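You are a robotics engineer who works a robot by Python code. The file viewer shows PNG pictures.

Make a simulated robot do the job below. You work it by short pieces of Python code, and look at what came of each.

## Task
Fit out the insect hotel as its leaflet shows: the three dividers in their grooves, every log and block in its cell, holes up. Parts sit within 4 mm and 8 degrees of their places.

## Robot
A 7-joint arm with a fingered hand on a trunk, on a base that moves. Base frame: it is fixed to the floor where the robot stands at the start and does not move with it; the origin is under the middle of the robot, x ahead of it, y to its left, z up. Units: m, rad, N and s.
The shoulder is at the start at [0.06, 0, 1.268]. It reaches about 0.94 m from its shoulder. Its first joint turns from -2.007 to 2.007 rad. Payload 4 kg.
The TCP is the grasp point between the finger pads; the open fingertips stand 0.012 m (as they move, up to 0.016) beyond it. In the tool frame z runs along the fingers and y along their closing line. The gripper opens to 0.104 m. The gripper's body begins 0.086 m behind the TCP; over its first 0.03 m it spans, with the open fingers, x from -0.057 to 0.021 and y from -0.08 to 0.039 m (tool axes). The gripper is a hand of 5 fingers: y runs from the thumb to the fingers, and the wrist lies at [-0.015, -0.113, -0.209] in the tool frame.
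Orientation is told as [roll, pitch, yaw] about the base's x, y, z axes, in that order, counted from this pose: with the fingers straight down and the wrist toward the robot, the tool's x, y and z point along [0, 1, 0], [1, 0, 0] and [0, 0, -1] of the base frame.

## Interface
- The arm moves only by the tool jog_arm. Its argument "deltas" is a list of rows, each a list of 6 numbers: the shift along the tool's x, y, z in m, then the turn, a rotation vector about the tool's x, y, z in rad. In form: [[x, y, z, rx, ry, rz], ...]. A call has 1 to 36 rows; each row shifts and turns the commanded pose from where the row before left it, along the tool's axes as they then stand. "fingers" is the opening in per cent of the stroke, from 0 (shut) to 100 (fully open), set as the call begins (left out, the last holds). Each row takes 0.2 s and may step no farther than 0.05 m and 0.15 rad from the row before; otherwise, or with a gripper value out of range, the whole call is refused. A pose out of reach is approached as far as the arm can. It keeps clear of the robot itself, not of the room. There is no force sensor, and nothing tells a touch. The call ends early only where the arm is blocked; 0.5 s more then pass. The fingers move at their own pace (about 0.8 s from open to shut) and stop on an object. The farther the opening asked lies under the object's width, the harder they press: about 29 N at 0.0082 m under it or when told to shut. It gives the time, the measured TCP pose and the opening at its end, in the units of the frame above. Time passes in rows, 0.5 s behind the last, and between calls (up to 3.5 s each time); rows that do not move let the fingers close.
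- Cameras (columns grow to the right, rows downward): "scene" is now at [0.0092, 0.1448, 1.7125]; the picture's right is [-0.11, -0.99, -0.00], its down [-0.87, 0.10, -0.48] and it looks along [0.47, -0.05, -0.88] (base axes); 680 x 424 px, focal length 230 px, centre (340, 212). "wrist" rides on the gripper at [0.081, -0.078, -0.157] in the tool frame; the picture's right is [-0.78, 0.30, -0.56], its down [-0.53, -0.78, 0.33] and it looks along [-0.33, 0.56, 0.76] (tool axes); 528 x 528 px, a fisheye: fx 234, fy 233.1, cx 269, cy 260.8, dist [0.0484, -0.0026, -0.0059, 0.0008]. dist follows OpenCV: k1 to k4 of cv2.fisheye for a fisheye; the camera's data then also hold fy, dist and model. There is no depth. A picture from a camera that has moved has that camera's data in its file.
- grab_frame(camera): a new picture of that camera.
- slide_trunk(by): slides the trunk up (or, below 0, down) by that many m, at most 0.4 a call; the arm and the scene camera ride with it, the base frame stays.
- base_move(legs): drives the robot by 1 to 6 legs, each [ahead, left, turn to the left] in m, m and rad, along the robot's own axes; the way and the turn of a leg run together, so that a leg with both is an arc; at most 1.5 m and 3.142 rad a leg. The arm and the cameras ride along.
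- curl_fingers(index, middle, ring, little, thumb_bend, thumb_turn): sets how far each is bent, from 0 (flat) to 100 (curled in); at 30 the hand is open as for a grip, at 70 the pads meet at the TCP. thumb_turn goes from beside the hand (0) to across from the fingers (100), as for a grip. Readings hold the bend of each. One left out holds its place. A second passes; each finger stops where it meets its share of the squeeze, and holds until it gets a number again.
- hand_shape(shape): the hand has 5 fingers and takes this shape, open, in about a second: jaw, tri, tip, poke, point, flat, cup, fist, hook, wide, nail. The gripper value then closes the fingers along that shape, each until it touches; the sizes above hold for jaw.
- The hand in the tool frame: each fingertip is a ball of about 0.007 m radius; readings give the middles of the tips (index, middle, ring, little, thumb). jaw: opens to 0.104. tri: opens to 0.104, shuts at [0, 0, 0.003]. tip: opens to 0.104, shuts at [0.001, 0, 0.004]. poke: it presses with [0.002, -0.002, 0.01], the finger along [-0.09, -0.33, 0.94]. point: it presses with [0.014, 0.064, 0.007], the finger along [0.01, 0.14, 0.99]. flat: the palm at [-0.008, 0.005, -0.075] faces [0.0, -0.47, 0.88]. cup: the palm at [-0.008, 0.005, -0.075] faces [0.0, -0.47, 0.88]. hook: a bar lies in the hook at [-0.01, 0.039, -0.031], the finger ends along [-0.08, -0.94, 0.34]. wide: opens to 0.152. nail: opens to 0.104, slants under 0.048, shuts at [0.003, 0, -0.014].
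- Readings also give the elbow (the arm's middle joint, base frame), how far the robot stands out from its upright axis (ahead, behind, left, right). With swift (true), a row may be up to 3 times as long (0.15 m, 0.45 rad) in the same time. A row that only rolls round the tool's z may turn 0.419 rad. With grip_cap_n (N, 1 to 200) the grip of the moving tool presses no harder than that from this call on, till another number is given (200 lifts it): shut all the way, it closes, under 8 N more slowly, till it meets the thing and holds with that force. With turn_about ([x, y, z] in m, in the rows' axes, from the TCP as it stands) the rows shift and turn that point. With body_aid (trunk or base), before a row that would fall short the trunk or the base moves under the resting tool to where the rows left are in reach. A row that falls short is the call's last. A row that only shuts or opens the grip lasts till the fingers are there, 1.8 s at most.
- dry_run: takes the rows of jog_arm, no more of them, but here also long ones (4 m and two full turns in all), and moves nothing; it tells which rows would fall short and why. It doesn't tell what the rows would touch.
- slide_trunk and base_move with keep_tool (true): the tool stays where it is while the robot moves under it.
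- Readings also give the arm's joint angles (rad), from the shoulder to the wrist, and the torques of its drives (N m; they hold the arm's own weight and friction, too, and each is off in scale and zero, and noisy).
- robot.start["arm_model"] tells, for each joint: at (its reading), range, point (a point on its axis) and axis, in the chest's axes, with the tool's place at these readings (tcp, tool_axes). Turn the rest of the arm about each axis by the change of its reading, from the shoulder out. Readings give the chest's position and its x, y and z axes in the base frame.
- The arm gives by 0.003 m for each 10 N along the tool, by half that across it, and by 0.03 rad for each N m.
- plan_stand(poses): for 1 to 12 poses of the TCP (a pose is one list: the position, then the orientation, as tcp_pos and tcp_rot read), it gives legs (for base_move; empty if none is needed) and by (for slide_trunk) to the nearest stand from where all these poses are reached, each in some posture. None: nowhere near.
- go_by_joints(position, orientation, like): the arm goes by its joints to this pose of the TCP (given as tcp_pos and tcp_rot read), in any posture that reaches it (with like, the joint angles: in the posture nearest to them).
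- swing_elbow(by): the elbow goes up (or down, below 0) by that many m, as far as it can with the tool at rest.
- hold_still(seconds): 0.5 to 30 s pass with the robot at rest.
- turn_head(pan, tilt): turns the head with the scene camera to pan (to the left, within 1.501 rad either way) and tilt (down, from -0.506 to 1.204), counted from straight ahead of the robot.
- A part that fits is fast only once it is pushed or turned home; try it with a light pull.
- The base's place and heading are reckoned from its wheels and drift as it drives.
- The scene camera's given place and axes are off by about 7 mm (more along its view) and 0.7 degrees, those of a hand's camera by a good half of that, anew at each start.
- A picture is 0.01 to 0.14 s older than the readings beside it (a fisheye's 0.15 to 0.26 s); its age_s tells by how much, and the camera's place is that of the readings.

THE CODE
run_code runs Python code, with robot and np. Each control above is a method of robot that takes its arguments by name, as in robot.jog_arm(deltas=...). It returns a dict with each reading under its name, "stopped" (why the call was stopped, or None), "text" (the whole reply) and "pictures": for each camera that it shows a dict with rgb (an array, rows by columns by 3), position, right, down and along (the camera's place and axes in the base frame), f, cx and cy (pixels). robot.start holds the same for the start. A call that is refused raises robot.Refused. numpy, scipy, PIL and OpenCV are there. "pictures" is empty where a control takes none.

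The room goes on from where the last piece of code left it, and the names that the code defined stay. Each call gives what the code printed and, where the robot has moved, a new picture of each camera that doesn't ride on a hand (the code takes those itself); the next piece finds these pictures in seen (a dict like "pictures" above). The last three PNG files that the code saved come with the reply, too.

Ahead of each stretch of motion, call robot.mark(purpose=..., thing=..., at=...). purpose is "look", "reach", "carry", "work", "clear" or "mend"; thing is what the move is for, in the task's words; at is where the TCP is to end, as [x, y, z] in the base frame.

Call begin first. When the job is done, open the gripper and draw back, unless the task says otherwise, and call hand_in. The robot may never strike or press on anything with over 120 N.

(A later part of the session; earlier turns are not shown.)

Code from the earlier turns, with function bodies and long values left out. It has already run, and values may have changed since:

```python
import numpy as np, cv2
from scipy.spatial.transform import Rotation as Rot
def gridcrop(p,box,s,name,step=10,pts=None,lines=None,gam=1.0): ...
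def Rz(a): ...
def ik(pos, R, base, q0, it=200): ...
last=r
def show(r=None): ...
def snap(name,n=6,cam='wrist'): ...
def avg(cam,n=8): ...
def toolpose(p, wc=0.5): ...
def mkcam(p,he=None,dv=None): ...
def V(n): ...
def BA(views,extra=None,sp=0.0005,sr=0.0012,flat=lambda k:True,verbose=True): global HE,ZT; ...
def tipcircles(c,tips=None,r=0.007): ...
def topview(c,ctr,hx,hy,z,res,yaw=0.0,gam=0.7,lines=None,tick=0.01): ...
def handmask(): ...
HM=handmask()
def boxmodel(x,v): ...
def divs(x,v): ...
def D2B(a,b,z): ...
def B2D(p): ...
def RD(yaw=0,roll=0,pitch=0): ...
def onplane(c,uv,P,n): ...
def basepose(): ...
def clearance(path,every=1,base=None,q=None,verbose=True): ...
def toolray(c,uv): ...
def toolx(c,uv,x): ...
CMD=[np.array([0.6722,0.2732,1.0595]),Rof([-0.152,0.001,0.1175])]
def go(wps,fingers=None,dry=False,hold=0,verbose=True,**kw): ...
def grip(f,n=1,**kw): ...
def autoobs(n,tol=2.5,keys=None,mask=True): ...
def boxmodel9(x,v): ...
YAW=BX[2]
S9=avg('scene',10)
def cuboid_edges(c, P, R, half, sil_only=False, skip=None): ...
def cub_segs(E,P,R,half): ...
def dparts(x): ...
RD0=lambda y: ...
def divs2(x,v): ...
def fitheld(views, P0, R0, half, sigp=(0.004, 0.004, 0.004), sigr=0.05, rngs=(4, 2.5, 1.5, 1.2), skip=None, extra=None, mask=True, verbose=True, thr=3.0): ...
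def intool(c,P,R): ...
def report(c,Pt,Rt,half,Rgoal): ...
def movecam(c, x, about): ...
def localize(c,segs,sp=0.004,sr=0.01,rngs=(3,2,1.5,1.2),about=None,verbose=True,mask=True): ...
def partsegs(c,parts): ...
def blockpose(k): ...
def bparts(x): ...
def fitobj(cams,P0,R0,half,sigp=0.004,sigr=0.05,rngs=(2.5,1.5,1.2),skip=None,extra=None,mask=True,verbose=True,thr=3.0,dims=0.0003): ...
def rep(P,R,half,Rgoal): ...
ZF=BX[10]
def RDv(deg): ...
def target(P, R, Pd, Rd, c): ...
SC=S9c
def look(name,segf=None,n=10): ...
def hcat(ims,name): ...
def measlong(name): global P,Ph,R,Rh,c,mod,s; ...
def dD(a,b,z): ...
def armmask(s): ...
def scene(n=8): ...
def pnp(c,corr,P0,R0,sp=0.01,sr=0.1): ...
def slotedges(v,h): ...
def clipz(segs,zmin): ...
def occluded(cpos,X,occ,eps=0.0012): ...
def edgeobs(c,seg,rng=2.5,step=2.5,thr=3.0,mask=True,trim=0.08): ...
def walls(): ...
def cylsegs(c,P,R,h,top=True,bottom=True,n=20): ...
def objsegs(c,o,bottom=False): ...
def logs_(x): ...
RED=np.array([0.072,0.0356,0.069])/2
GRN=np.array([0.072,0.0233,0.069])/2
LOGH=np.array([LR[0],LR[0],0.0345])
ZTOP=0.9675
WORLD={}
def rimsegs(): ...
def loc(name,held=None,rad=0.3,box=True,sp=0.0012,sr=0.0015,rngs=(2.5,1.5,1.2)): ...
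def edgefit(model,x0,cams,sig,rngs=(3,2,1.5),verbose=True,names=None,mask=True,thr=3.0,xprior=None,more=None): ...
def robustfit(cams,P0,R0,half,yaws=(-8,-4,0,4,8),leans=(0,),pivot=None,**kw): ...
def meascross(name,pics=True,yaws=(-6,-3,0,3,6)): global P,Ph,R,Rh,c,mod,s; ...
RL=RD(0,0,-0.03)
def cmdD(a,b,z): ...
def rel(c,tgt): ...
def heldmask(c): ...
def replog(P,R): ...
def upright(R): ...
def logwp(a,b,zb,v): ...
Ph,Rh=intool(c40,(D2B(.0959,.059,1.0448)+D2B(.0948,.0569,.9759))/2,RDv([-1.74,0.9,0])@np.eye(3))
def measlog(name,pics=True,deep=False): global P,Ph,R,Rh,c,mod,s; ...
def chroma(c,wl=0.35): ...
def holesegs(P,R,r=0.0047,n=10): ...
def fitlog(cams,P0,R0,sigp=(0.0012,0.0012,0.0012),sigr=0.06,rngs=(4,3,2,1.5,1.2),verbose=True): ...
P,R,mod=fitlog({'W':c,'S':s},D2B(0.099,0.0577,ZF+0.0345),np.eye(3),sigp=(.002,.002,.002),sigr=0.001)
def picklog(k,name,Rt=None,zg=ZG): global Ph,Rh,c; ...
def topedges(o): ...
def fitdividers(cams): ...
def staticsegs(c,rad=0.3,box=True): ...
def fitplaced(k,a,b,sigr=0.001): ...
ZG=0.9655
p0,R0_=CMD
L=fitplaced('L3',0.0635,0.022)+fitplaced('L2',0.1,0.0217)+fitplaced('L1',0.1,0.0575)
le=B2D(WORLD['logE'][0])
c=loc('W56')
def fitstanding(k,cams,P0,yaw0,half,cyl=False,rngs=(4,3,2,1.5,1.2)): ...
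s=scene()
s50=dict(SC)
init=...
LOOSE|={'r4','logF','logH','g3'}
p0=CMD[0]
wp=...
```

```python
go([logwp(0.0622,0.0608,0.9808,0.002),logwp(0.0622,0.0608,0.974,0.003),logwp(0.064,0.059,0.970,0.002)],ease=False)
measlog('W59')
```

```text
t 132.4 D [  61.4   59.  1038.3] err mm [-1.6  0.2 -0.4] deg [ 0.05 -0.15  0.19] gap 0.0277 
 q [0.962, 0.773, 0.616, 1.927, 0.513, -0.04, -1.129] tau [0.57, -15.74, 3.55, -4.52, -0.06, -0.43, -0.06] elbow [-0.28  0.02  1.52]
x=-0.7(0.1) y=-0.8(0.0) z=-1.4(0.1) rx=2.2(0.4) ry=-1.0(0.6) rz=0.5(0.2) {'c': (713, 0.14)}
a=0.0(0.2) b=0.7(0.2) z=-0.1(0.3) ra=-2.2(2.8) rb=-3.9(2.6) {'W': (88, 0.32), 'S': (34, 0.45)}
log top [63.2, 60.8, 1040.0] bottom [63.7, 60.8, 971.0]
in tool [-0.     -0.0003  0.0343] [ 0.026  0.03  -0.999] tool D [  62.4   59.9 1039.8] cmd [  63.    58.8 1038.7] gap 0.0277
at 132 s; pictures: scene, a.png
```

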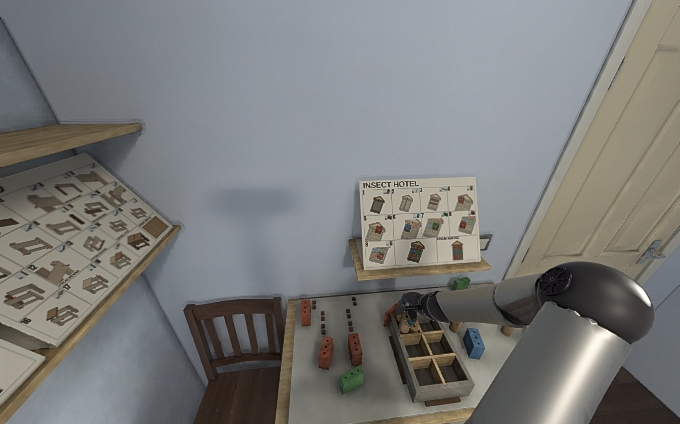

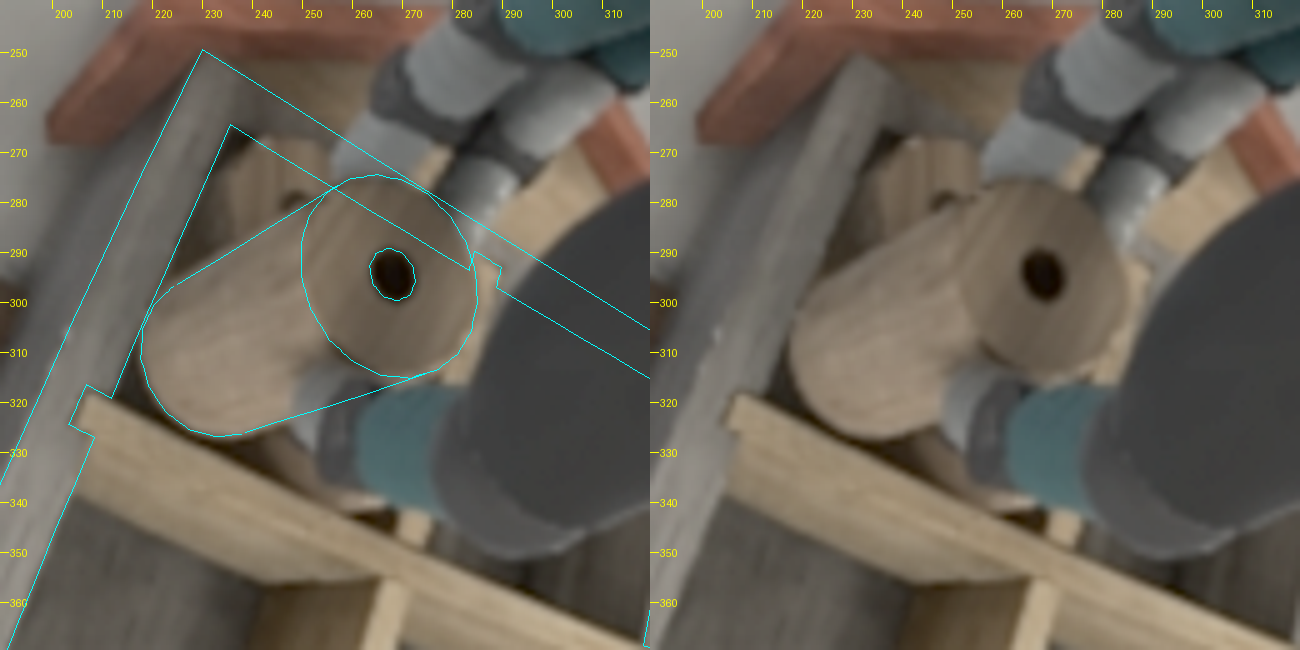

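```python
p0,R0_=CMD
go([(p0+dD(0,-2.3,-1),R0_,0.0015),(p0+dD(0,-2.3,-11),R0_,0.003)],ease=False)
measlog('W60',deep=True)
if abs(Ph[2]-0.0343)<0.001 and c['tt'][2]<1.0305:
    dz=0.9942-c['tt'][2]; p0,R0_=CMD
    go([(p0+dD(0,0,dz*1000+5),R0_,0.007),(p0+dD(0,0,dz*1000),R0_,0.004)],ease=False)
    measlog('W61',deep=True)
```

```text
t 134.2 D [  61.2   55.4 1027.6] err mm [-1.8 -1.1 -0.1] deg [ 0.17 -0.15  0.08] gap 0.0284 
 q [0.976, 0.81, 0.627, 1.922, 0.494, -0.061, -1.138] tau [0.63, -15.67, 3.32, -4.1, -0.06, -0.25, -0.05] elbow [-0.28  0.01  1.51]
x=0.1(0.0) y=-1.0(0.0) z=-1.1(0.1) rx=2.8(0.3) ry=-0.4(0.5) rz=0.6(0.1) {'c': (945, 0.17)}
a=-0.2(0.1) b=0.1(0.1) z=0.0(0.1) ra=10.6(2.5) rb=-1.3(3.0) {'W': (81, 0.39)}
log top [62.2, 58.1, 1028.8] bottom [62.7, 58.9, 959.8]
in tool [ 0.0004 -0.0004  0.0343] [ 0.015  0.028 -0.999] tool D [  61.6   57.2 1028.6] cmd [  63.    56.5 1027.7] gap 0.0284
t 135.7 D [ 60.7  54.6 993.1] err mm [-2.2 -1.9 -0.2] deg [ 0.17 -0.15  0.08] gap 0.0286 
 q [1.005, 0.932, 0.663, 1.901, 0.522, -0.14, -1.246] tau [0.76, -16.61, 4.39, -3.64, -0.13, -0.38, -0.06] elbow [-0.27 -0.02  1.48]
x=-1.3(0.0) y=-1.4(0.0) z=-2.7(0.1) rx=0.8(0.4) ry=-0.2(0.6) rz=-1.3(0.2) {'c': (485, 0.12)}
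a=-0.1(0.1) b=-0.3(0.1) z=-0.0(0.1) ra=3.5(3.8) rb=-0.0(3.8) {'W': (65, 0.3)}
log top [63.6, 56.7, 996.1] bottom [64.1, 57.8, 927.1]
in tool [ 0.0002 -0.0005  0.0343] [ 0.012  0.028 -1.   ] tool D [ 63.1  56.1 995.9] cmd [ 63.   56.5 993.3] gap 0.0286
at 136 s; pictures: scene, a.png
```

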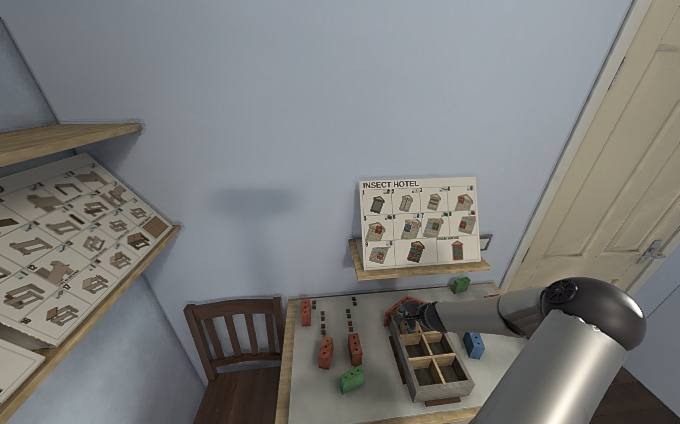

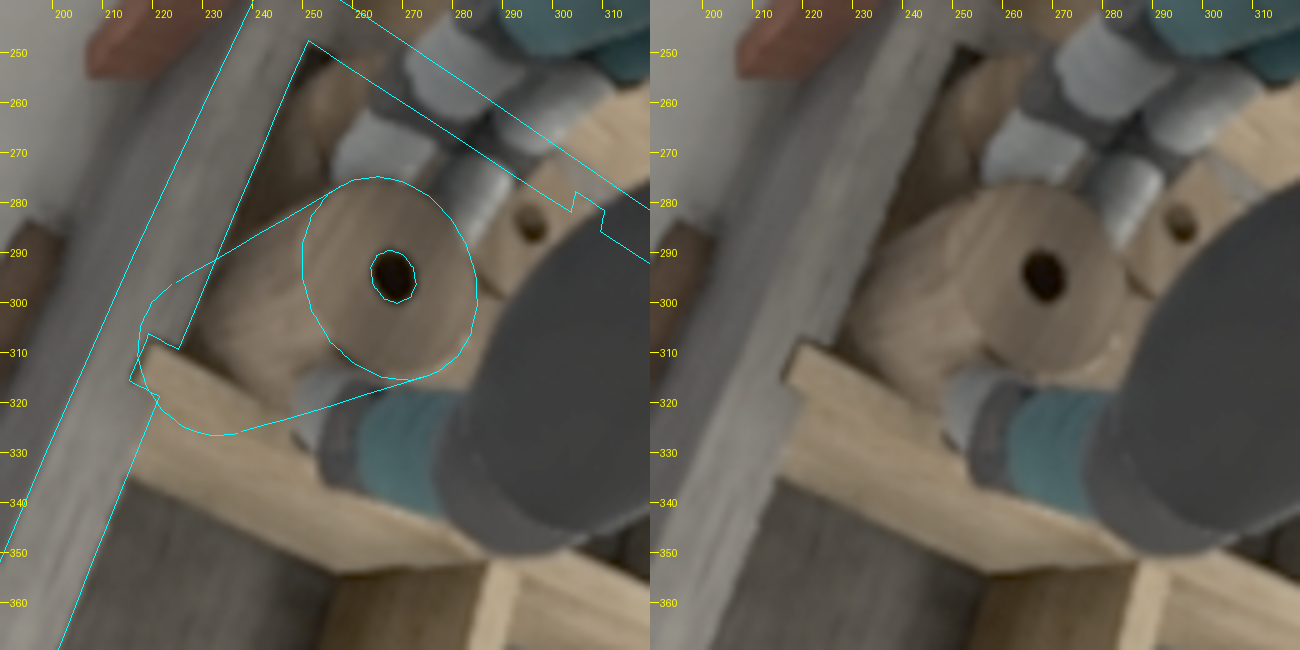

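```python
robot.mark(purpose='clear',thing='log',at=list(CMD[0]+dD(-25,10,22)))
grip(41)
p0,R0_=CMD
go([(p0+dD(0,0,10),R0_,0.01),(p0+dD(-35,8,24),RL,0.025)],fingers=50,ease=False,verbose=False)
snap('W62',10); c=loc('W62')
WORLD['L4']=(D2B(0.0635,0.059,ZF+0.035),np.eye(3),LOGH,'cyl')
L=fitplaced('L4',0.0635,0.059)+fitplaced('L3',0.0635,0.0225)+fitplaced('L2',0.1,0.0217)+fitplaced('L1',0.1,0.0575)
gridcrop(c,(180,170,360,350),5,'a.png',gam=.6,lines=L)
def yawD(k): return (np.arctan2(WORLD[k][1][1,0],WORLD[k][1][0,0])-YAW+np.pi)%(2*np.pi)-np.pi
pb=B2D(WORLD['r2'][0]); yb=yawD('r2'); print(pb,np.degrees(yb))
Rk=RD(yb+np.pi/2,0,-0.03)
robot.mark(purpose='reach',thing='red block',at=list(D2B(pb[0],pb[1],0.966)))
wp=[(D2B(pb[0],pb[1]-0.03,1.012),RD(yb+np.pi/2-0.1,0,-0.03),0.04),(D2B(pb[0],pb[1],0.992),Rk,0.02)]
clearance(go(wp,dry=True)); go(wp)
snap('W63',8); c=loc('W63'); print('true tool D',(B2D(c['tt'])*1e3).round(1))
gridcrop(c,(130,170,400,430),4,'b.png',gam=.6,lines=objsegs(c,WORLD['r2'],True))
```

```text
t 137.2 gap 0.0427 bend [53.0, 54.0, 96.0, 98.0, 53.0, 100.0] tips [[0.0093, 0.0281, 0.0042], [-0.0087, 0.0295, 0.0042], [0.0, -0.0283, 0.0026]] D [ 60.7  54.6 993.1] None
x=-1.0(0.0) y=-0.1(0.0) z=0.5(0.0) rx=1.0(0.3) ry=0.4(0.5) rz=-0.5(0.1) {'c': (944, 0.18)}
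L4 log top [62.5, 57.9, 979.4] bottom [62.5, 57.9, 910.4]
L3 log top [64.2, 21.4, 978.9] bottom [64.2, 21.4, 909.9]
L2 log top [101.4, 21.9, 979.2] bottom [101.4, 21.9, 910.2]
L1 log top [99.5, 58.6, 979.7] bottom [99.5, 58.6, 910.7]
[0.02920597 0.34711869 0.933     ] -17.85255065787424
13 every row is in reach
{'shelf': (0.054, 10, 2)} ik err 0.0 q end [ 0.55  1.01  0.75  1.82  0.14  0.33 -1.53] elbow D [-0.16  0.06  1.45]
t 142.3 D [ 26.5 346.7 991.6] err mm [-2.7 -0.4 -0.4] deg [0.07 0.04 0.01] gap 0.0505 
 q [0.56, 1.007, 0.754, 1.831, 0.157, 0.325, -1.545] tau [0.63, -17.28, 5.02, -2.35, 0.33, 0.09, -0.02] elbow [-0.17  0.06  1.46]
x=-1.3(0.1) y=1.5(0.1) z=-1.2(0.1) rx=1.4(1.1) ry=-0.1(1.1) rz=-1.3(0.5) {'c': (278, 0.16)}
true tool D [ 27.8 345.  992.1]
at 142 s; pictures: scene, a.png, b.png
```

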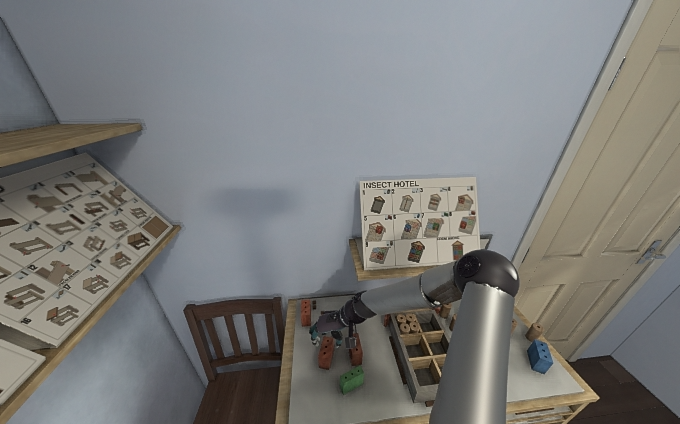

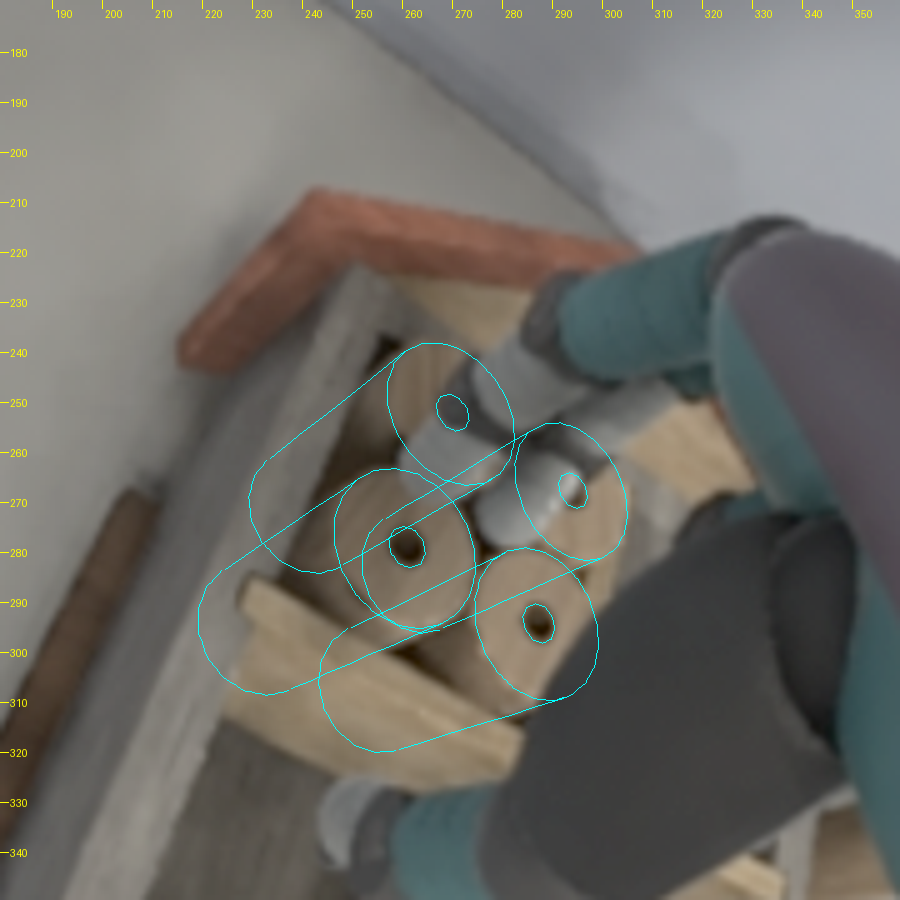

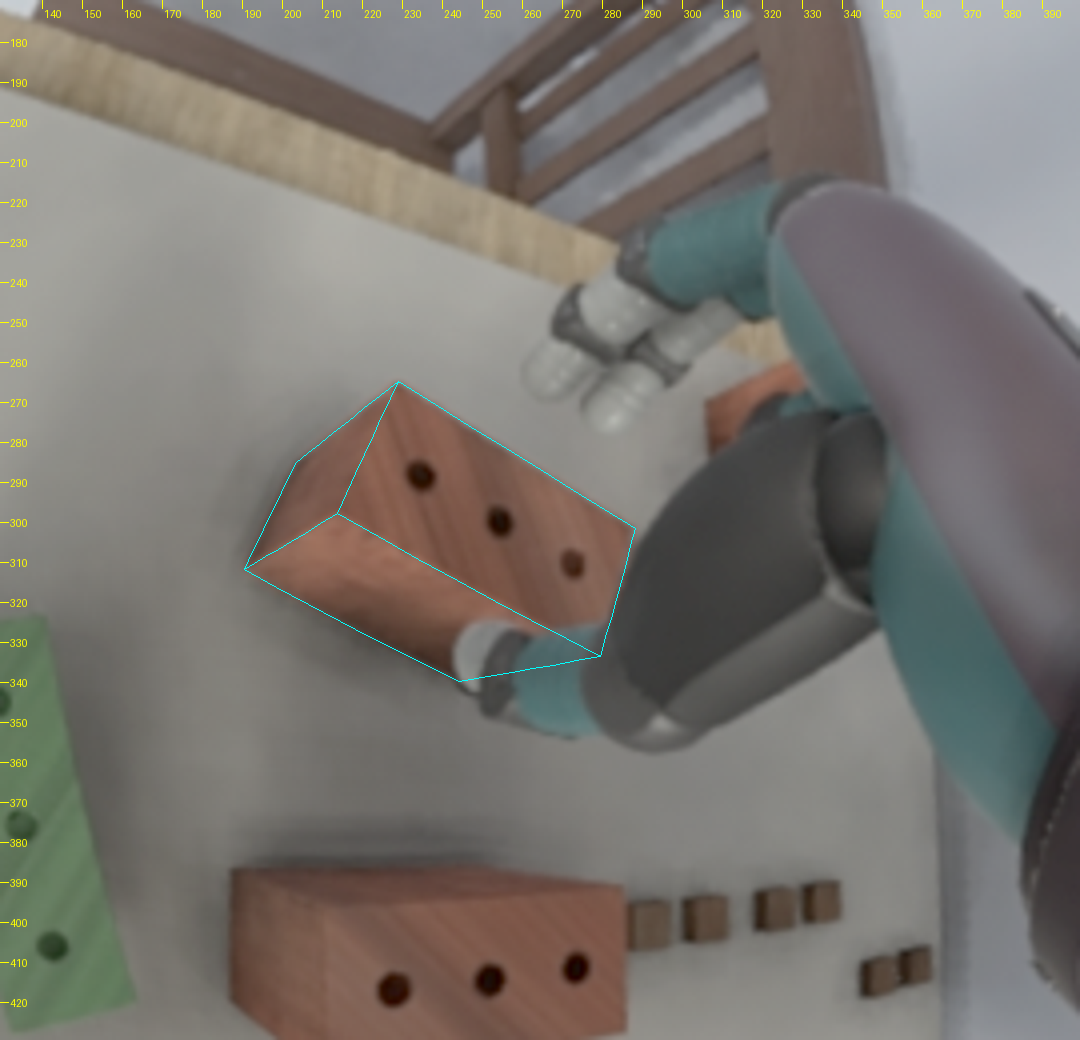

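```python
def blockholes(v,h):
    if v[0]!='W': return []
    an=np.linspace(0,2*np.pi,9); r=0.0037 if h[1]>0.015 else 0.003
    return [((x+r*np.cos(a),r*np.sin(a),h[2]),(x+r*np.cos(b),r*np.sin(b),h[2])) for x in(-0.022,0,0.022) for a,b in zip(an[:-1],an[1:])]
def chroma2(c):
    q=dict(c); f=c['rgb'].astype(np.float32); q['rgb']=np.stack([f.mean(2)*1.2,(f[...,0]-f[...,2])*1.0,(f[...,0]-f[...,1])*1.0],2); return q
def fitblock(cams,P0,R0,half,sigp=(0.0012,0.0012,0.0005),sigr=0.05,rngs=(4,3,2,1.5,1.2),verbose=True):
    top0=P0+R0[:,2]*half[2]; cams={v:chroma2(c) for v,c in cams.items()}
    def pose(x):
        R=Rz(YAW)@Rot.from_rotvec(x[3:]).as_matrix()@Rz(-YAW)@R0; return top0+Rz(YAW)@x[:3]-R[:,2]*half[2],R
    E={v:cuboid_edges(c,P0,R0,half) for v,c in cams.items()}
    def model(x,v):
        P,R=pose(x); return cub_segs(E[v],P,R,half)+[[P+R@np.array(a),P+R@np.array(b)] for a,b in blockholes(v,half)]
    x=edgefit(model,np.zeros(6),cams,list(sigp)+list(np.ones(3)*sigr),rngs=rngs,names='a b z ra rb rz'.split(),verbose=verbose,thr=2.0)
    P,R=pose(x); return P,R,lambda v:model(x,v)
def goalR(R):
    y=np.arctan2(R[1,0],R[0,0])-YAW; return RD0(np.round(y/(np.pi/2))*np.pi/2)
def repblock(P,R,h):
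    e=np.degrees(Rot.from_matrix(R@goalR(R).T).as_rotvec()@Rz(YAW))
    Cb=B2D([P+R@(h*[sx,sy,-1]) for sx in(-1,1) for sy in(-1,1)])*1e3
    print('block top',(B2D(P+R[:,2]*h[2])*1e3).round(1).tolist(),'bottom',(B2D(P-R[:,2]*h[2])*1e3).round(1).tolist(),'rot',e.round(2),'| bottom a',Cb[:,0].min().round(1),Cb[:,0].max().round(1),'b',Cb[:,1].min().round(1),Cb[:,1].max().round(1),'z',Cb[:,2].min().round(1),Cb[:,2].max().round(1))
def pickblock(k,name,zg=0.966,cap=14):
    global c,Ph,Rh,HB
    o=WORLD[k]; HB=o[2]; c['mask']=heldmask(c); c['occ']=[w for kk,w in WORLD.items() if kk!=k]+walls()
    P,R,_=fitblock({'W':c},o[0],o[1],HB,sigp=(.002,.002,.0002),sigr=[0.0005,0.0005,0.05],rngs=(3,2,1.5),verbose=False); print('block at',(B2D(P)*1e3).round(1),'was',(B2D(o[0])*1e3).round(1))
    WORLD[k]=(P,R,HB)
    # square the hand to the block
    dy=np.arctan2(R[1,0],R[0,0])-np.arctan2(c['RR'][1,1],c['RR'][0,1]); dy=(dy+np.pi/4)%(np.pi/2)-np.pi/4
    Rt=Rz(dy)@CMD[1]
    go([(rel(c,np.r_[P[:2],zg]+Rt[:,1]*0.0003),Rt)],vmax=0.012,verbose=False)
    grip(0,grip_cap_n=cap)
    snap(name,8); c=loc(name); c['mask']=heldmask(c); c['occ']=[w for kk,w in WORLD.items() if kk!=k]+walls()
    P,R,mod=fitblock({'W':c},P,R,HB,sigp=(.002,.002,.0002),sigr=0.02); repblock(P,R,HB)
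    Ph,Rh=intool(c,P,R); print('true tool',(B2D(c['tt'])*1e3).round(1),'in tool',Ph.round(4)); WORLD.pop(k)
def measblock(name,pics=True,deep=False):
    global c,s,P,R,mod,Ph,Rh
    snap(name,10); c=loc(name,(Ph,Rh,HB)); s=scene(); c['mask']=heldmask(c); s['occ']=c['occ']
    kw=dict(sigp=(.0012,.0012,.0003),sigr=0.02,rngs=(2.5,1.5,1.2)) if deep else dict(sigp=(.0012,.0012,.0005))
    P,R,mod=fitblock({'W':c,'S':s},c['tt']+c['RR']@Ph,c['RR']@Rh,HB,**kw); repblock(P,R,HB); Ph,Rh=intool(c,P,R)
    print('in tool',Ph.round(4),Rh[:,2].round(3),'tool D',(B2D(c['tt'])*1e3).round(1),'cmd',(B2D(CMD[0])*1e3).round(1),'gap',last['finger_gap'])
    if pics: hcat([gridcrop(c,(180,225,330,375),4.5,'t.png',gam=.6,lines=mod('W')+rimsegs()),gridcrop(c,(180,225,330,375),4.5,'t.png',gam=.6)],'a.png')
def blockwp(a,b,zb,v,rot=(0,0,0)):
    Rd=RDv(rot)@goalR(R); t=target(P,R,D2B(a,b,zb)+Rd[:,2]*HB[2],Rd,c); return (t[0],t[1],v)
pickblock('r2','W64')
robot.mark(purpose='carry',thing='red block',at=list(D2B(0.1,-0.041,0.983)))
p0,R0_=CMD
wp=[(p0+dD(0,0,12),R0_,0.012),(p0+dD(-3,-3,86),R0_,0.035),(D2B(0.02,0.12,1.056),RD(0.45,0,-0.03),0.045),(D2B(0.08,-0.035,1.054),RL,0.035),(D2B(0.093,-0.042,1.043),RL,0.012)]
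clearance(go(wp,dry=True)); go(wp)
measblock('W65')
```

```text
block at [ 29.  347.3 932.8] was [ 29.2 347.1 933. ]
t 145.0 gap 0.0301 bend [59.0, 59.0, 97.0, 98.0, 58.0, 100.0] tips [[0.0086, 0.0218, 0.0041], [-0.008, 0.0216, 0.0035], [-0.0001, -0.0231, 0.0023]] D [ 29.9 347.9 966.9] None
x=0.4(0.1) y=1.6(0.0) z=-1.1(0.2) rx=-0.1(1.2) ry=-3.0(1.2) rz=-0.9(0.6) {'c': (177, 0.19)}
a=-0.5(0.1) b=-1.6(0.1) z=0.1(0.2) ra=18.1(1.4) rb=0.6(1.7) rz=23.7(1.8) {'W': (159, 0.12)}
block top [28.5, 345.8, 967.4] bottom [28.4, 347.0, 898.4] rot [  1.     0.2  -16.47] | bottom a -11.2 68.0 b 319.7 374.3 z 897.9 898.9
true tool [ 28.8 347.1 968. ] in tool [-0.0001 -0.0019  0.0351]
18 every row is in reach
{'shelf': (0.023, 15, 14), 'leaf': (0.048, 15, 7)} ik err 0.0 q end [ 0.95  0.85  0.46  1.64  0.47  0.2  -1.16] elbow D [-0.26  0.01  1.5 ]
t 150.1 D [  89.3  -44.7 1043.8] err mm [-3.7 -2.7  0.8] deg [-0.06 -0.17  0.14] gap 0.0286 
 q [0.962, 0.843, 0.469, 1.651, 0.478, 0.195, -1.182] tau [-0.33, -19.44, 2.93, -5.57, 0.27, -0.25, 0.05] elbow [-0.27  0.    1.5 ]
x=-0.2(0.1) y=-0.9(0.0) z=1.0(0.1) rx=2.7(0.5) ry=-4.1(0.6) rz=0.2(0.2) {'c': (997, 0.16)}
a=-0.5(0.2) b=-0.0(0.1) z=0.5(0.2) ra=-14.1(1.8) rb=8.1(1.7) rz=7.8(1.9) {'W': (158, 0.13), 'S': (55, 0.23)}
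block top [88.2, -43.7, 1042.6] bottom [88.5, -44.7, 973.6] rot [-0.83 -0.27  1.93] | bottom a 69.5 107.5 b -81.3 -8.1 z 973.0 974.2
in tool [-0.0006 -0.0027  0.0345] [ 0.012  0.023 -1.   ] tool D [  90.   -43.5 1042.7] cmd [  93.  -42. 1043.] gap 0.0286
at 150 s; pictures: scene, a.png
```

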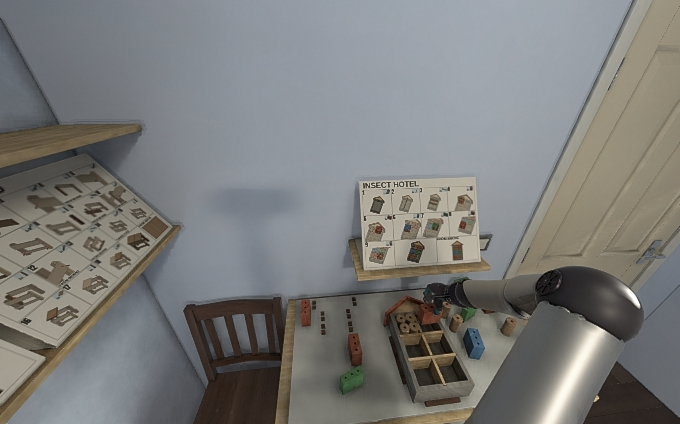

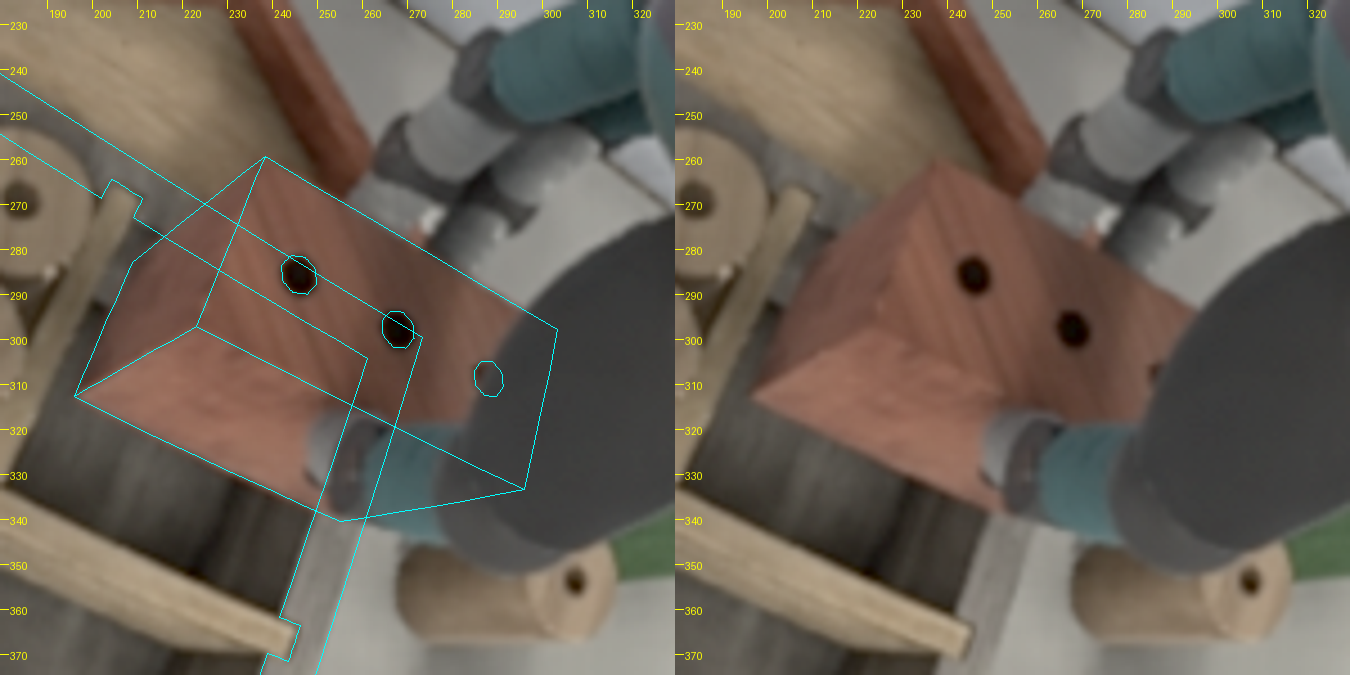

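```python
go([blockwp(0.094,-0.0435,0.9715,0.003,(-4,0,0)),blockwp(0.095,-0.0435,0.9668,0.003,(-4,0,0)),blockwp(0.095,-0.0395,0.9666,0.002,(-4,0,0))],wmax=0.035,ease=False)
measblock('W66')
```

```text
t 151.8 D [  98.1  -35.  1036.3] err mm [-1.7 -1.9  0.5] deg [-0.1  -0.15 -0.08] gap 0.0286 
 q [0.873, 0.834, 0.415, 1.676, 0.487, 0.096, -1.136] tau [-0.37, -19.26, 2.78, -5.04, 0.23, -0.51, 0.05] elbow [-0.25  0.02  1.5 ]
x=-0.0(0.1) y=0.2(0.0) z=-0.4(0.1) rx=2.5(0.5) ry=-4.1(0.6) rz=0.6(0.2) {'c': (935, 0.14)}
a=-0.2(0.2) b=0.1(0.1) z=0.2(0.2) ra=1.6(1.7) rb=-1.4(1.7) rz=1.3(1.8) {'W': (158, 0.14), 'S': (51, 0.39)}
block top [96.9, -35.8, 1036.5] bottom [97.0, -40.5, 967.7] rot [-3.94 -0.12 -0.13] | bottom a 79.1 114.9 b -76.4 -4.5 z 965.2 970.2
in tool [-0.0004 -0.0028  0.0343] [ 0.01   0.021 -1.   ] tool D [  98.9  -35.7 1036.4] cmd [  99.8  -33.1 1035.8] gap 0.0286
at 152 s; pictures: scene, a.png
```

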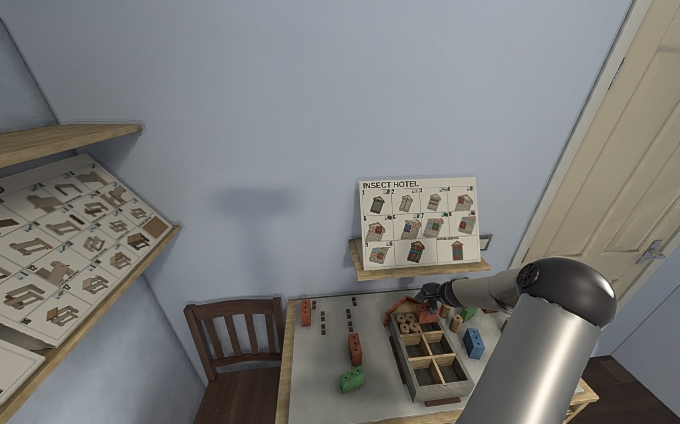

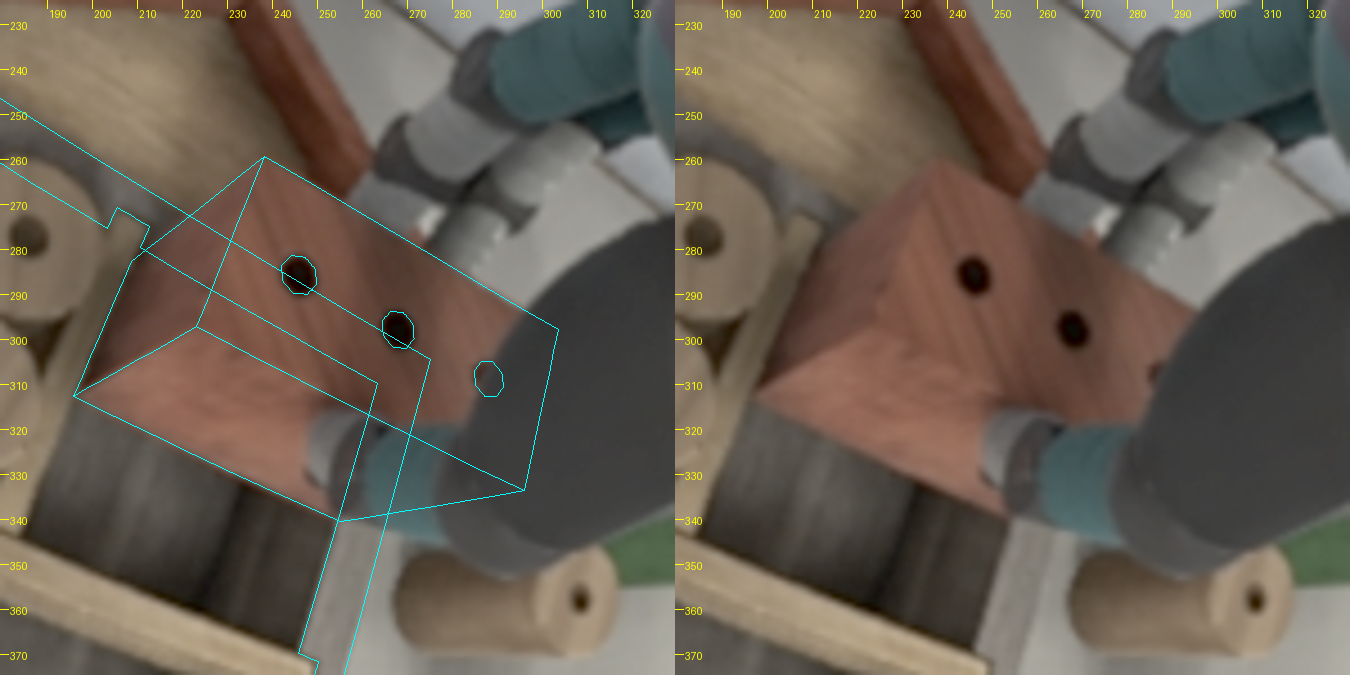

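```python
go([blockwp(0.097,-0.0404,0.961,0.003,(-3.3,0,0)),blockwp(0.097,-0.0412,0.953,0.003,(0,0,0))],wmax=0.022,ease=False)
measblock('W67',deep=True,pics=False)
zb=0.9825-(c['tt'][2]-(P[2]-HB[2])); print(zb)
if B2D(P)[2]-HB[2]<0.957:
    go([blockwp(0.0985,-0.041,0.932,0.008),blockwp(0.1000,-0.041,zb,0.005)],ease=False)
    measblock('W68',deep=True)
```

```text
t 153.4 D [  97.9  -39.7 1020.9] err mm [-2.  -1.2 -0.3] deg [-0.02 -0.17 -0.28] gap 0.0286 
 q [0.927, 0.897, 0.456, 1.632, 0.483, 0.145, -1.15] tau [0.39, -19.0, 3.69, -5.16, 0.14, -0.13, -0.04] elbow [-0.25 -0.    1.49]
x=-0.7(0.1) y=-0.2(0.1) z=-2.3(0.1) rx=-1.3(0.7) ry=-0.3(0.9) rz=0.5(0.2) {'c': (555, 0.21)}
a=-0.1(0.1) b=0.1(0.1) z=0.0(0.2) ra=-14.8(3.0) rb=-1.0(1.6) rz=1.8(2.3) {'W': (140, 0.14), 'S': (47, 0.52)}
block top [96.7, -39.1, 1023.2] bottom [97.1, -39.8, 954.2] rot [-0.61 -0.31 -0.08] | bottom a 79.2 114.9 b -75.9 -3.8 z 953.7 954.7
in tool [-0.0008 -0.0028  0.0342] [ 0.025  0.02  -0.999] tool D [  98.8  -39.2 1023. ] cmd [  99.9  -38.5 1021.2] gap 0.0286
0.9136995961339031
t 155.2 D [100.8 -39.8 981.6] err mm [-2.4  0.6  0.8] deg [-0.05 -0.38  0.17] gap 0.0286 
 q [0.951, 1.012, 0.492, 1.588, 0.452, 0.103, -1.19] tau [0.59, -19.8, 3.99, -4.97, 0.07, -0.4, -0.05] elbow [-0.24 -0.02  1.45]
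x=-1.5(0.0) y=-0.2(0.0) z=-0.7(0.1) rx=1.4(0.4) ry=-2.9(0.6) rz=0.5(0.2) {'c': (1005, 0.19)}
a=-0.2(0.1) b=0.2(0.1) z=0.4(0.2) ra=0.6(5.5) rb=-3.0(2.7) rz=-2.7(3.3) {'W': (121, 0.14), 'S': (29, 0.38)}
block top [100.2, -39.9, 983.3] bottom [100.5, -40.0, 914.3] rot [-0.09 -0.24  0.3 ] | bottom a 82.5 118.5 b -76.1 -3.9 z 914.1 914.4
in tool [-0.0007 -0.0029  0.0338] [ 0.024  0.017 -1.   ] tool D [102.5 -40.1 982.7] cmd [103.2 -40.4 980.8] gap 0.0286
at 155 s; pictures: scene, a.png
```

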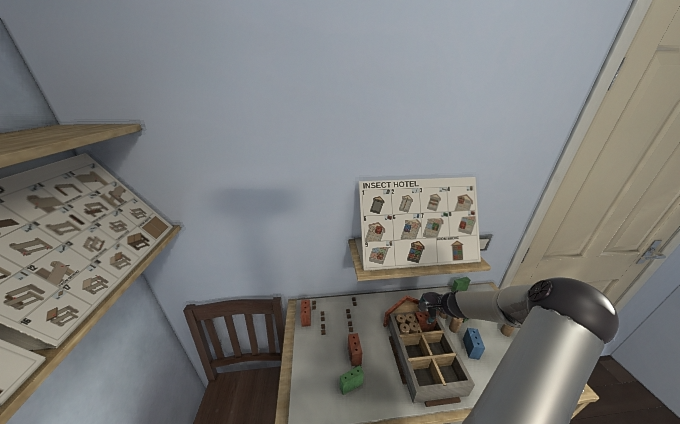

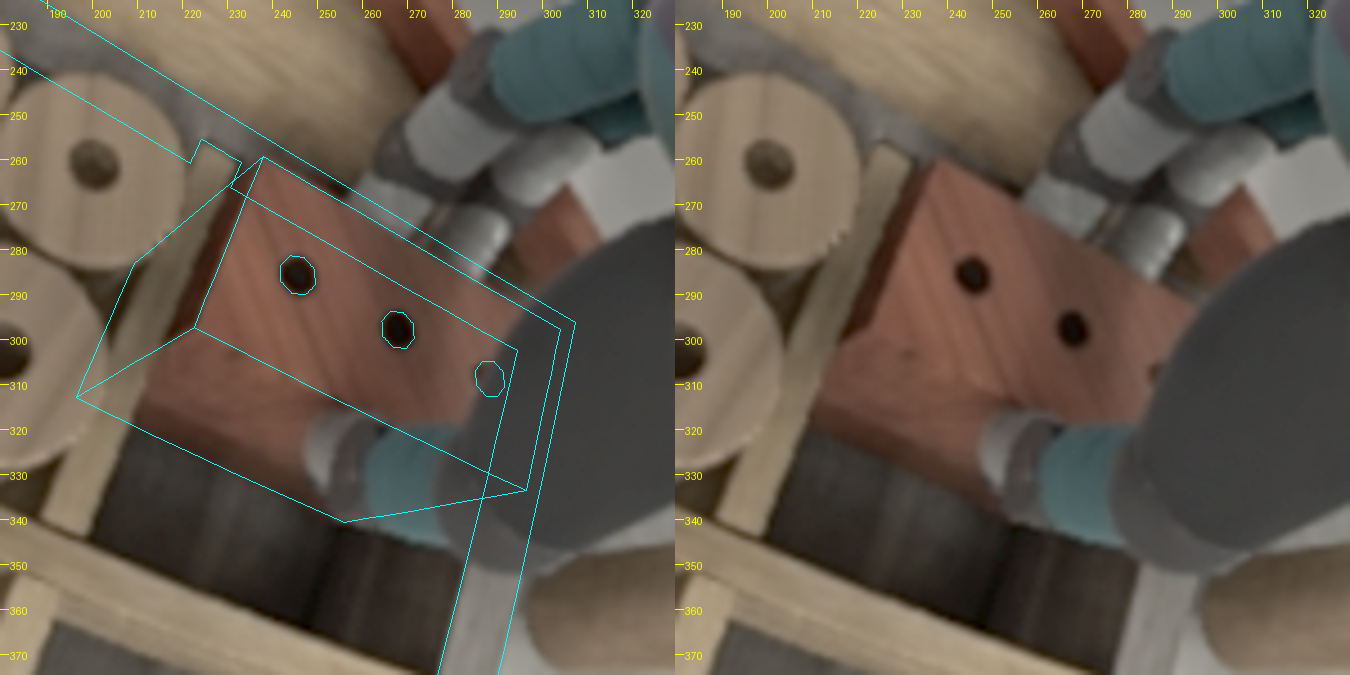

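```python
robot.mark(purpose='clear',thing='red block',at=list(CMD[0]+dD(-40,0,45)))
grip(42)
p0,R0_=CMD
go([(p0+dD(0,0,16),R0_,0.012),(p0+dD(-40,0,45),RL,0.025)],fingers=50,ease=False,verbose=False)
snap('W69',10); c=loc('W69')
def fitplacedblock(k,a,b,yaw,h):
    s=scene(); c['mask']=heldmask(c); c['occ']=walls()+[w for kk,w in WORLD.items() if kk!=k]; s['occ']=c['occ']
    P,R,mod=fitblock({'W':c,'S':s},D2B(a,b,ZF+0.035),RD0(yaw),h,sigp=(.0015,.0015,.001),sigr=[0.004,0.004,0.02],rngs=(3,2,1.5,1.2),verbose=False); print(k,end=' '); repblock(P,R,h)
    WORLD[k]=(P,R,h); LOOSE.add(k); return mod('W')
L=fitplacedblock('R1',0.1003,-0.0403,np.pi/2,RED)
gridcrop(c,(140,170,340,370),5,'a.png',gam=.6,lines=L)
print('base D',B2D(np.r_[basepose()[:2],0]),np.degrees(basepose()[2]-YAW))
tests={'r4':(0.156,-0.369,0.966,3,0),'R2':(0.0636,-0.041,0.994,0,0),'b1':(0.005,-0.185,.966,75,0),'b2':(-0.062,-0.384,.966,59,0),'B':(0,0.06,0.98,90,0),'g1':(-0.064,0.272,.966,19,0),'g2':(0.133,-0.249,.966,23,0),'g3':(0.27,-0.295,.966,12,-12),'G':(-0.024,-0.041,.99,0,0),
'r3':(0.199,0.42,.966,0,0),'r3up':(0.199,0.42,1.05,0,0),'R3':(-0.1,0.041,.985,90,0),'R3b':(-0.1,0.041,.985,0,0),'R3bh':(-0.1,0.041,1.05,0,0),'r1':(0.03,0.246,.966,92,0),'logH':(0.02,-0.441,.966,0,0),'L8':(-0.1,-0.059,.99,0,0),'L8h':(-0.1,-0.022,1.05,0,0)}
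for bb in (0.03,-0.02):
    base=tuple(D2B(-0.475,bb,0)[:2])+(YAW,1.267); print('stand',bb)
    for k,(a,b,z,y,pt) in tests.items():
        q,e,pts=ik(D2B(a,b,z),RD(np.radians(y),0,np.radians(pt)),base,np.array(last['joint angles'])); print(' ',k,q.round(2),round(e,4))
```

```text
t 156.7 gap 0.0438 bend [53.0, 53.0, 96.0, 97.0, 54.0, 100.0] tips [[0.0091, 0.0289, 0.0033], [-0.0086, 0.0296, 0.0042], [-0.0005, -0.03, 0.0035]] D [100.9 -40.2 981.3] None
x=-0.6(0.0) y=-0.9(0.0) z=-0.3(0.1) rx=4.2(0.4) ry=0.3(0.5) rz=3.9(0.2) {'c': (1052, 0.2)}
R1 block top [99.9, -40.7, 979.7] bottom [100.0, -40.7, 910.7] rot [-0.   -0.04  0.48] | bottom a 81.9 118.1 b -76.9 -4.6 z 910.7 910.7
base D [-0.47496182  0.2186018   0.        ] -0.14756095280506248
stand 0.03
  r4 [ 0.9   1.29  0.36  0.91  0.29  0.56 -1.14] 0.0
  R2 [ 0.72  0.85  0.59  1.99  0.64 -0.28 -1.11] 0.0
  b1 [ 1.08  1.15  0.62  1.42  0.02  0.96 -2.03] 0.0
  b2 [ 1.28  1.27  0.51  1.02  0.08  1.22 -2.1 ] 0.0
  B [ 0.75  1.05  0.74  1.76 -0.01  0.66 -1.82] 0.0
  g1 [ 0.07  1.02  0.8   2.17  0.8  -0.84 -0.97] 0.0
  g2 [ 0.93  1.18  0.51  1.24  0.26  0.52 -1.4 ] 0.0
  g3 [ 0.77  1.48  0.53  0.64  0.35  0.59 -1.3 ] 0.0
  G [ 0.97  0.86  0.74  2.26  0.44 -0.45 -1.06] 0.0
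  r3 [-0.27  1.47  0.98  0.89  1.36 -0.96 -1.77] 0.0
  r3up [-0.25  1.34  1.04  0.93  1.45 -1.05 -1.85] 0.0
  R3 [ 0.98  0.96  0.79  2.08 -0.05  0.54 -1.89] 0.0
  R3b [ 0.82  0.91  0.79  2.52  0.45 -0.82 -0.89] 0.0
  R3bh [ 0.89  0.52  0.92  2.55  0.64 -0.52 -0.86] 0.0
  r1 [ 0.28  1.12  0.71  1.61  0.04  0.5  -1.57] 0.0
  logH [ 1.22  1.21  0.44  1.13  0.31  0.55 -1.36] 0.0
  L8 [ 1.25  0.87  0.79  2.45  0.25 -0.51 -1.07] 0.0
  L8h [ 1.2   0.56  0.95  2.52  0.46 -0.38 -0.96] 0.0
stand -0.02
  r4 [ 0.87  1.21  0.37  1.1   0.32  0.43 -1.13] 0.0
  R2 [ 0.61  0.85  0.6   2.02  0.73 -0.37 -1.1 ] 0.0
  b1 [ 1.05  1.12  0.65  1.55  0.02  0.85 -1.97] 0.0
  b2 [ 1.3   1.19  0.55  1.24  0.07  1.08 -2.07] 0.0
  B [ 0.65  1.05  0.75  1.79  0.01  0.58 -1.75] 0.0
  g1 [-0.07  1.04  0.8   2.07  0.91 -0.86 -1.  ] 0.0
  g2 [ 0.9   1.13  0.52  1.37  0.27  0.41 -1.36] 0.0
  g3 [ 0.76  1.4   0.56  0.85  0.36  0.43 -1.31] 0.0
  G [ 0.82  0.86  0.74  2.29  0.53 -0.56 -1.  ] 0.0
  r3 [-0.42  1.55  1.06  0.65  1.35 -1.01 -1.86] 0.0
  r3up [-0.39  1.42  1.1   0.71  1.42 -1.1  -1.92] 0.0
  R3 [ 0.86  0.96  0.81  2.12 -0.03  0.43 -1.8 ] 0.0
  R3b [ 0.59  0.92  0.8   2.5   0.59 -0.92 -0.8 ] 0.0
  R3bh [ 0.63  0.53  0.91  2.54  0.83 -0.62 -0.82] 0.0
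  r1 [ 0.16  1.13  0.69  1.56  0.06  0.47 -1.5 ] 0.0
  logH [ 1.23  1.14  0.48  1.33  0.33  0.41 -1.37] 0.0
  L8 [ 1.05  0.87  0.79  2.5   0.34 -0.66 -0.98] 0.0
  L8h [ 0.96  0.53  0.92  2.55  0.59 -0.49 -0.87] 0.0
at 158 s; pictures: scene, a.png
```

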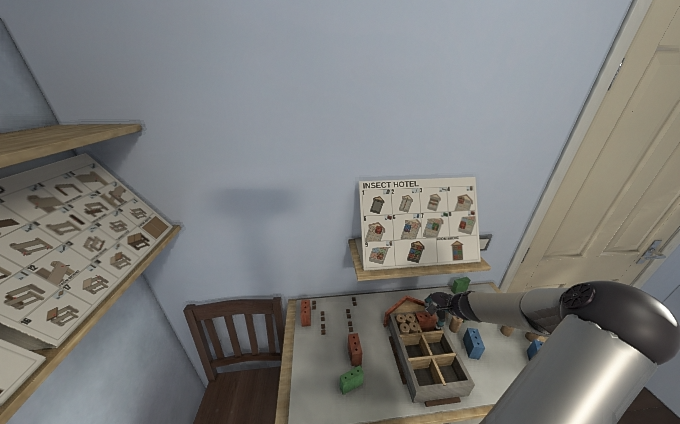

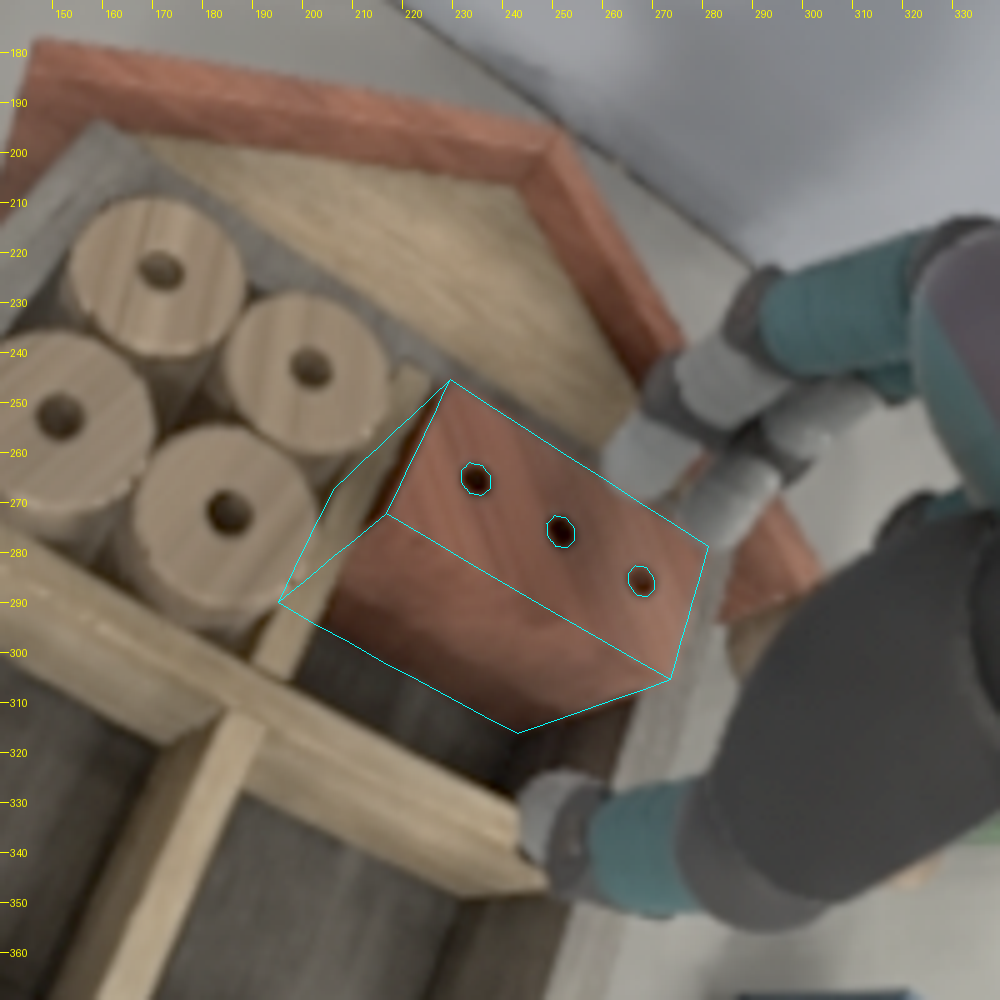

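```python
import inspect
from PIL import Image
s=avg('scene',4)
Image.fromarray(np.clip(s['rgb'],0,255).astype(np.uint8)).resize((1360,848),Image.LANCZOS).save('a.png')
print(last['text'][:1500])
print(B2D([basepose()[0],basepose()[1],0]), np.degrees(basepose()[2]-YAW))
print({k:SC[k] for k in SC if k not in ('rgb','mask','occ')})
```

```text
time_s: 158.1
tcp_pos: [0.708, -0.0236, 1.0263]
tcp_rot: [0.003, -0.035, 0.11]
finger_gap: 0.0517
shape: tri
bend: [50.0, 50.0, 95.0, 96.0, 51.0, 100.0]
fingertips: [[0.0094, 0.0332, 0.0039], [-0.009, 0.0331, 0.004], [-0.0259, -0.0066, -0.0554], [-0.0362, -0.0082, -0.0619], [0.0004, -0.0346, 0.0028]]
joint angles: [1.079, 0.873, 0.564, 1.737, 0.429, 0.12, -1.218]
joint torques: [0.33, -18.42, 3.62, -4.27, 0.16, -0.19, 0.04]
elbow: [0.3564, -0.0378, 1.4934]
joints allow a turn about the tool's z of: [0.873, -2.793]
trunk travel left (down, up): [-0.848, 0.142]
robot x, y, heading: [0.1429, 0.1788, 0.109]
stands out: [0.605, 0.276, 0.276, 0.327]
chest position: [0.1464, 0.1775, 1.2686]
chest axes: [[0.9943, 0.1068, -0.0013], [-0.1068, 0.9943, 0.0007], [0.0014, -0.0006, 1.0]]
head pan, tilt: [-0.112, 0.499]
[-0.47496182  0.2186018   0.        ] -0.14756095280506248
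{'position': array([0.17075495, 0.31212689, 1.75350168]), 'right': array([-0.0016958 , -1.00000876,  0.00118289]), 'down': array([-4.88162518e-01, -2.16126135e-04, -8.72808277e-01]), 'along': array([ 0.87271413, -0.00210747, -0.48815209]), 'f': 230.1, 'cx': 340.0, 'cy': 212.0, 'age_s': 0.035}
at 158 s; pictures: a.png
```

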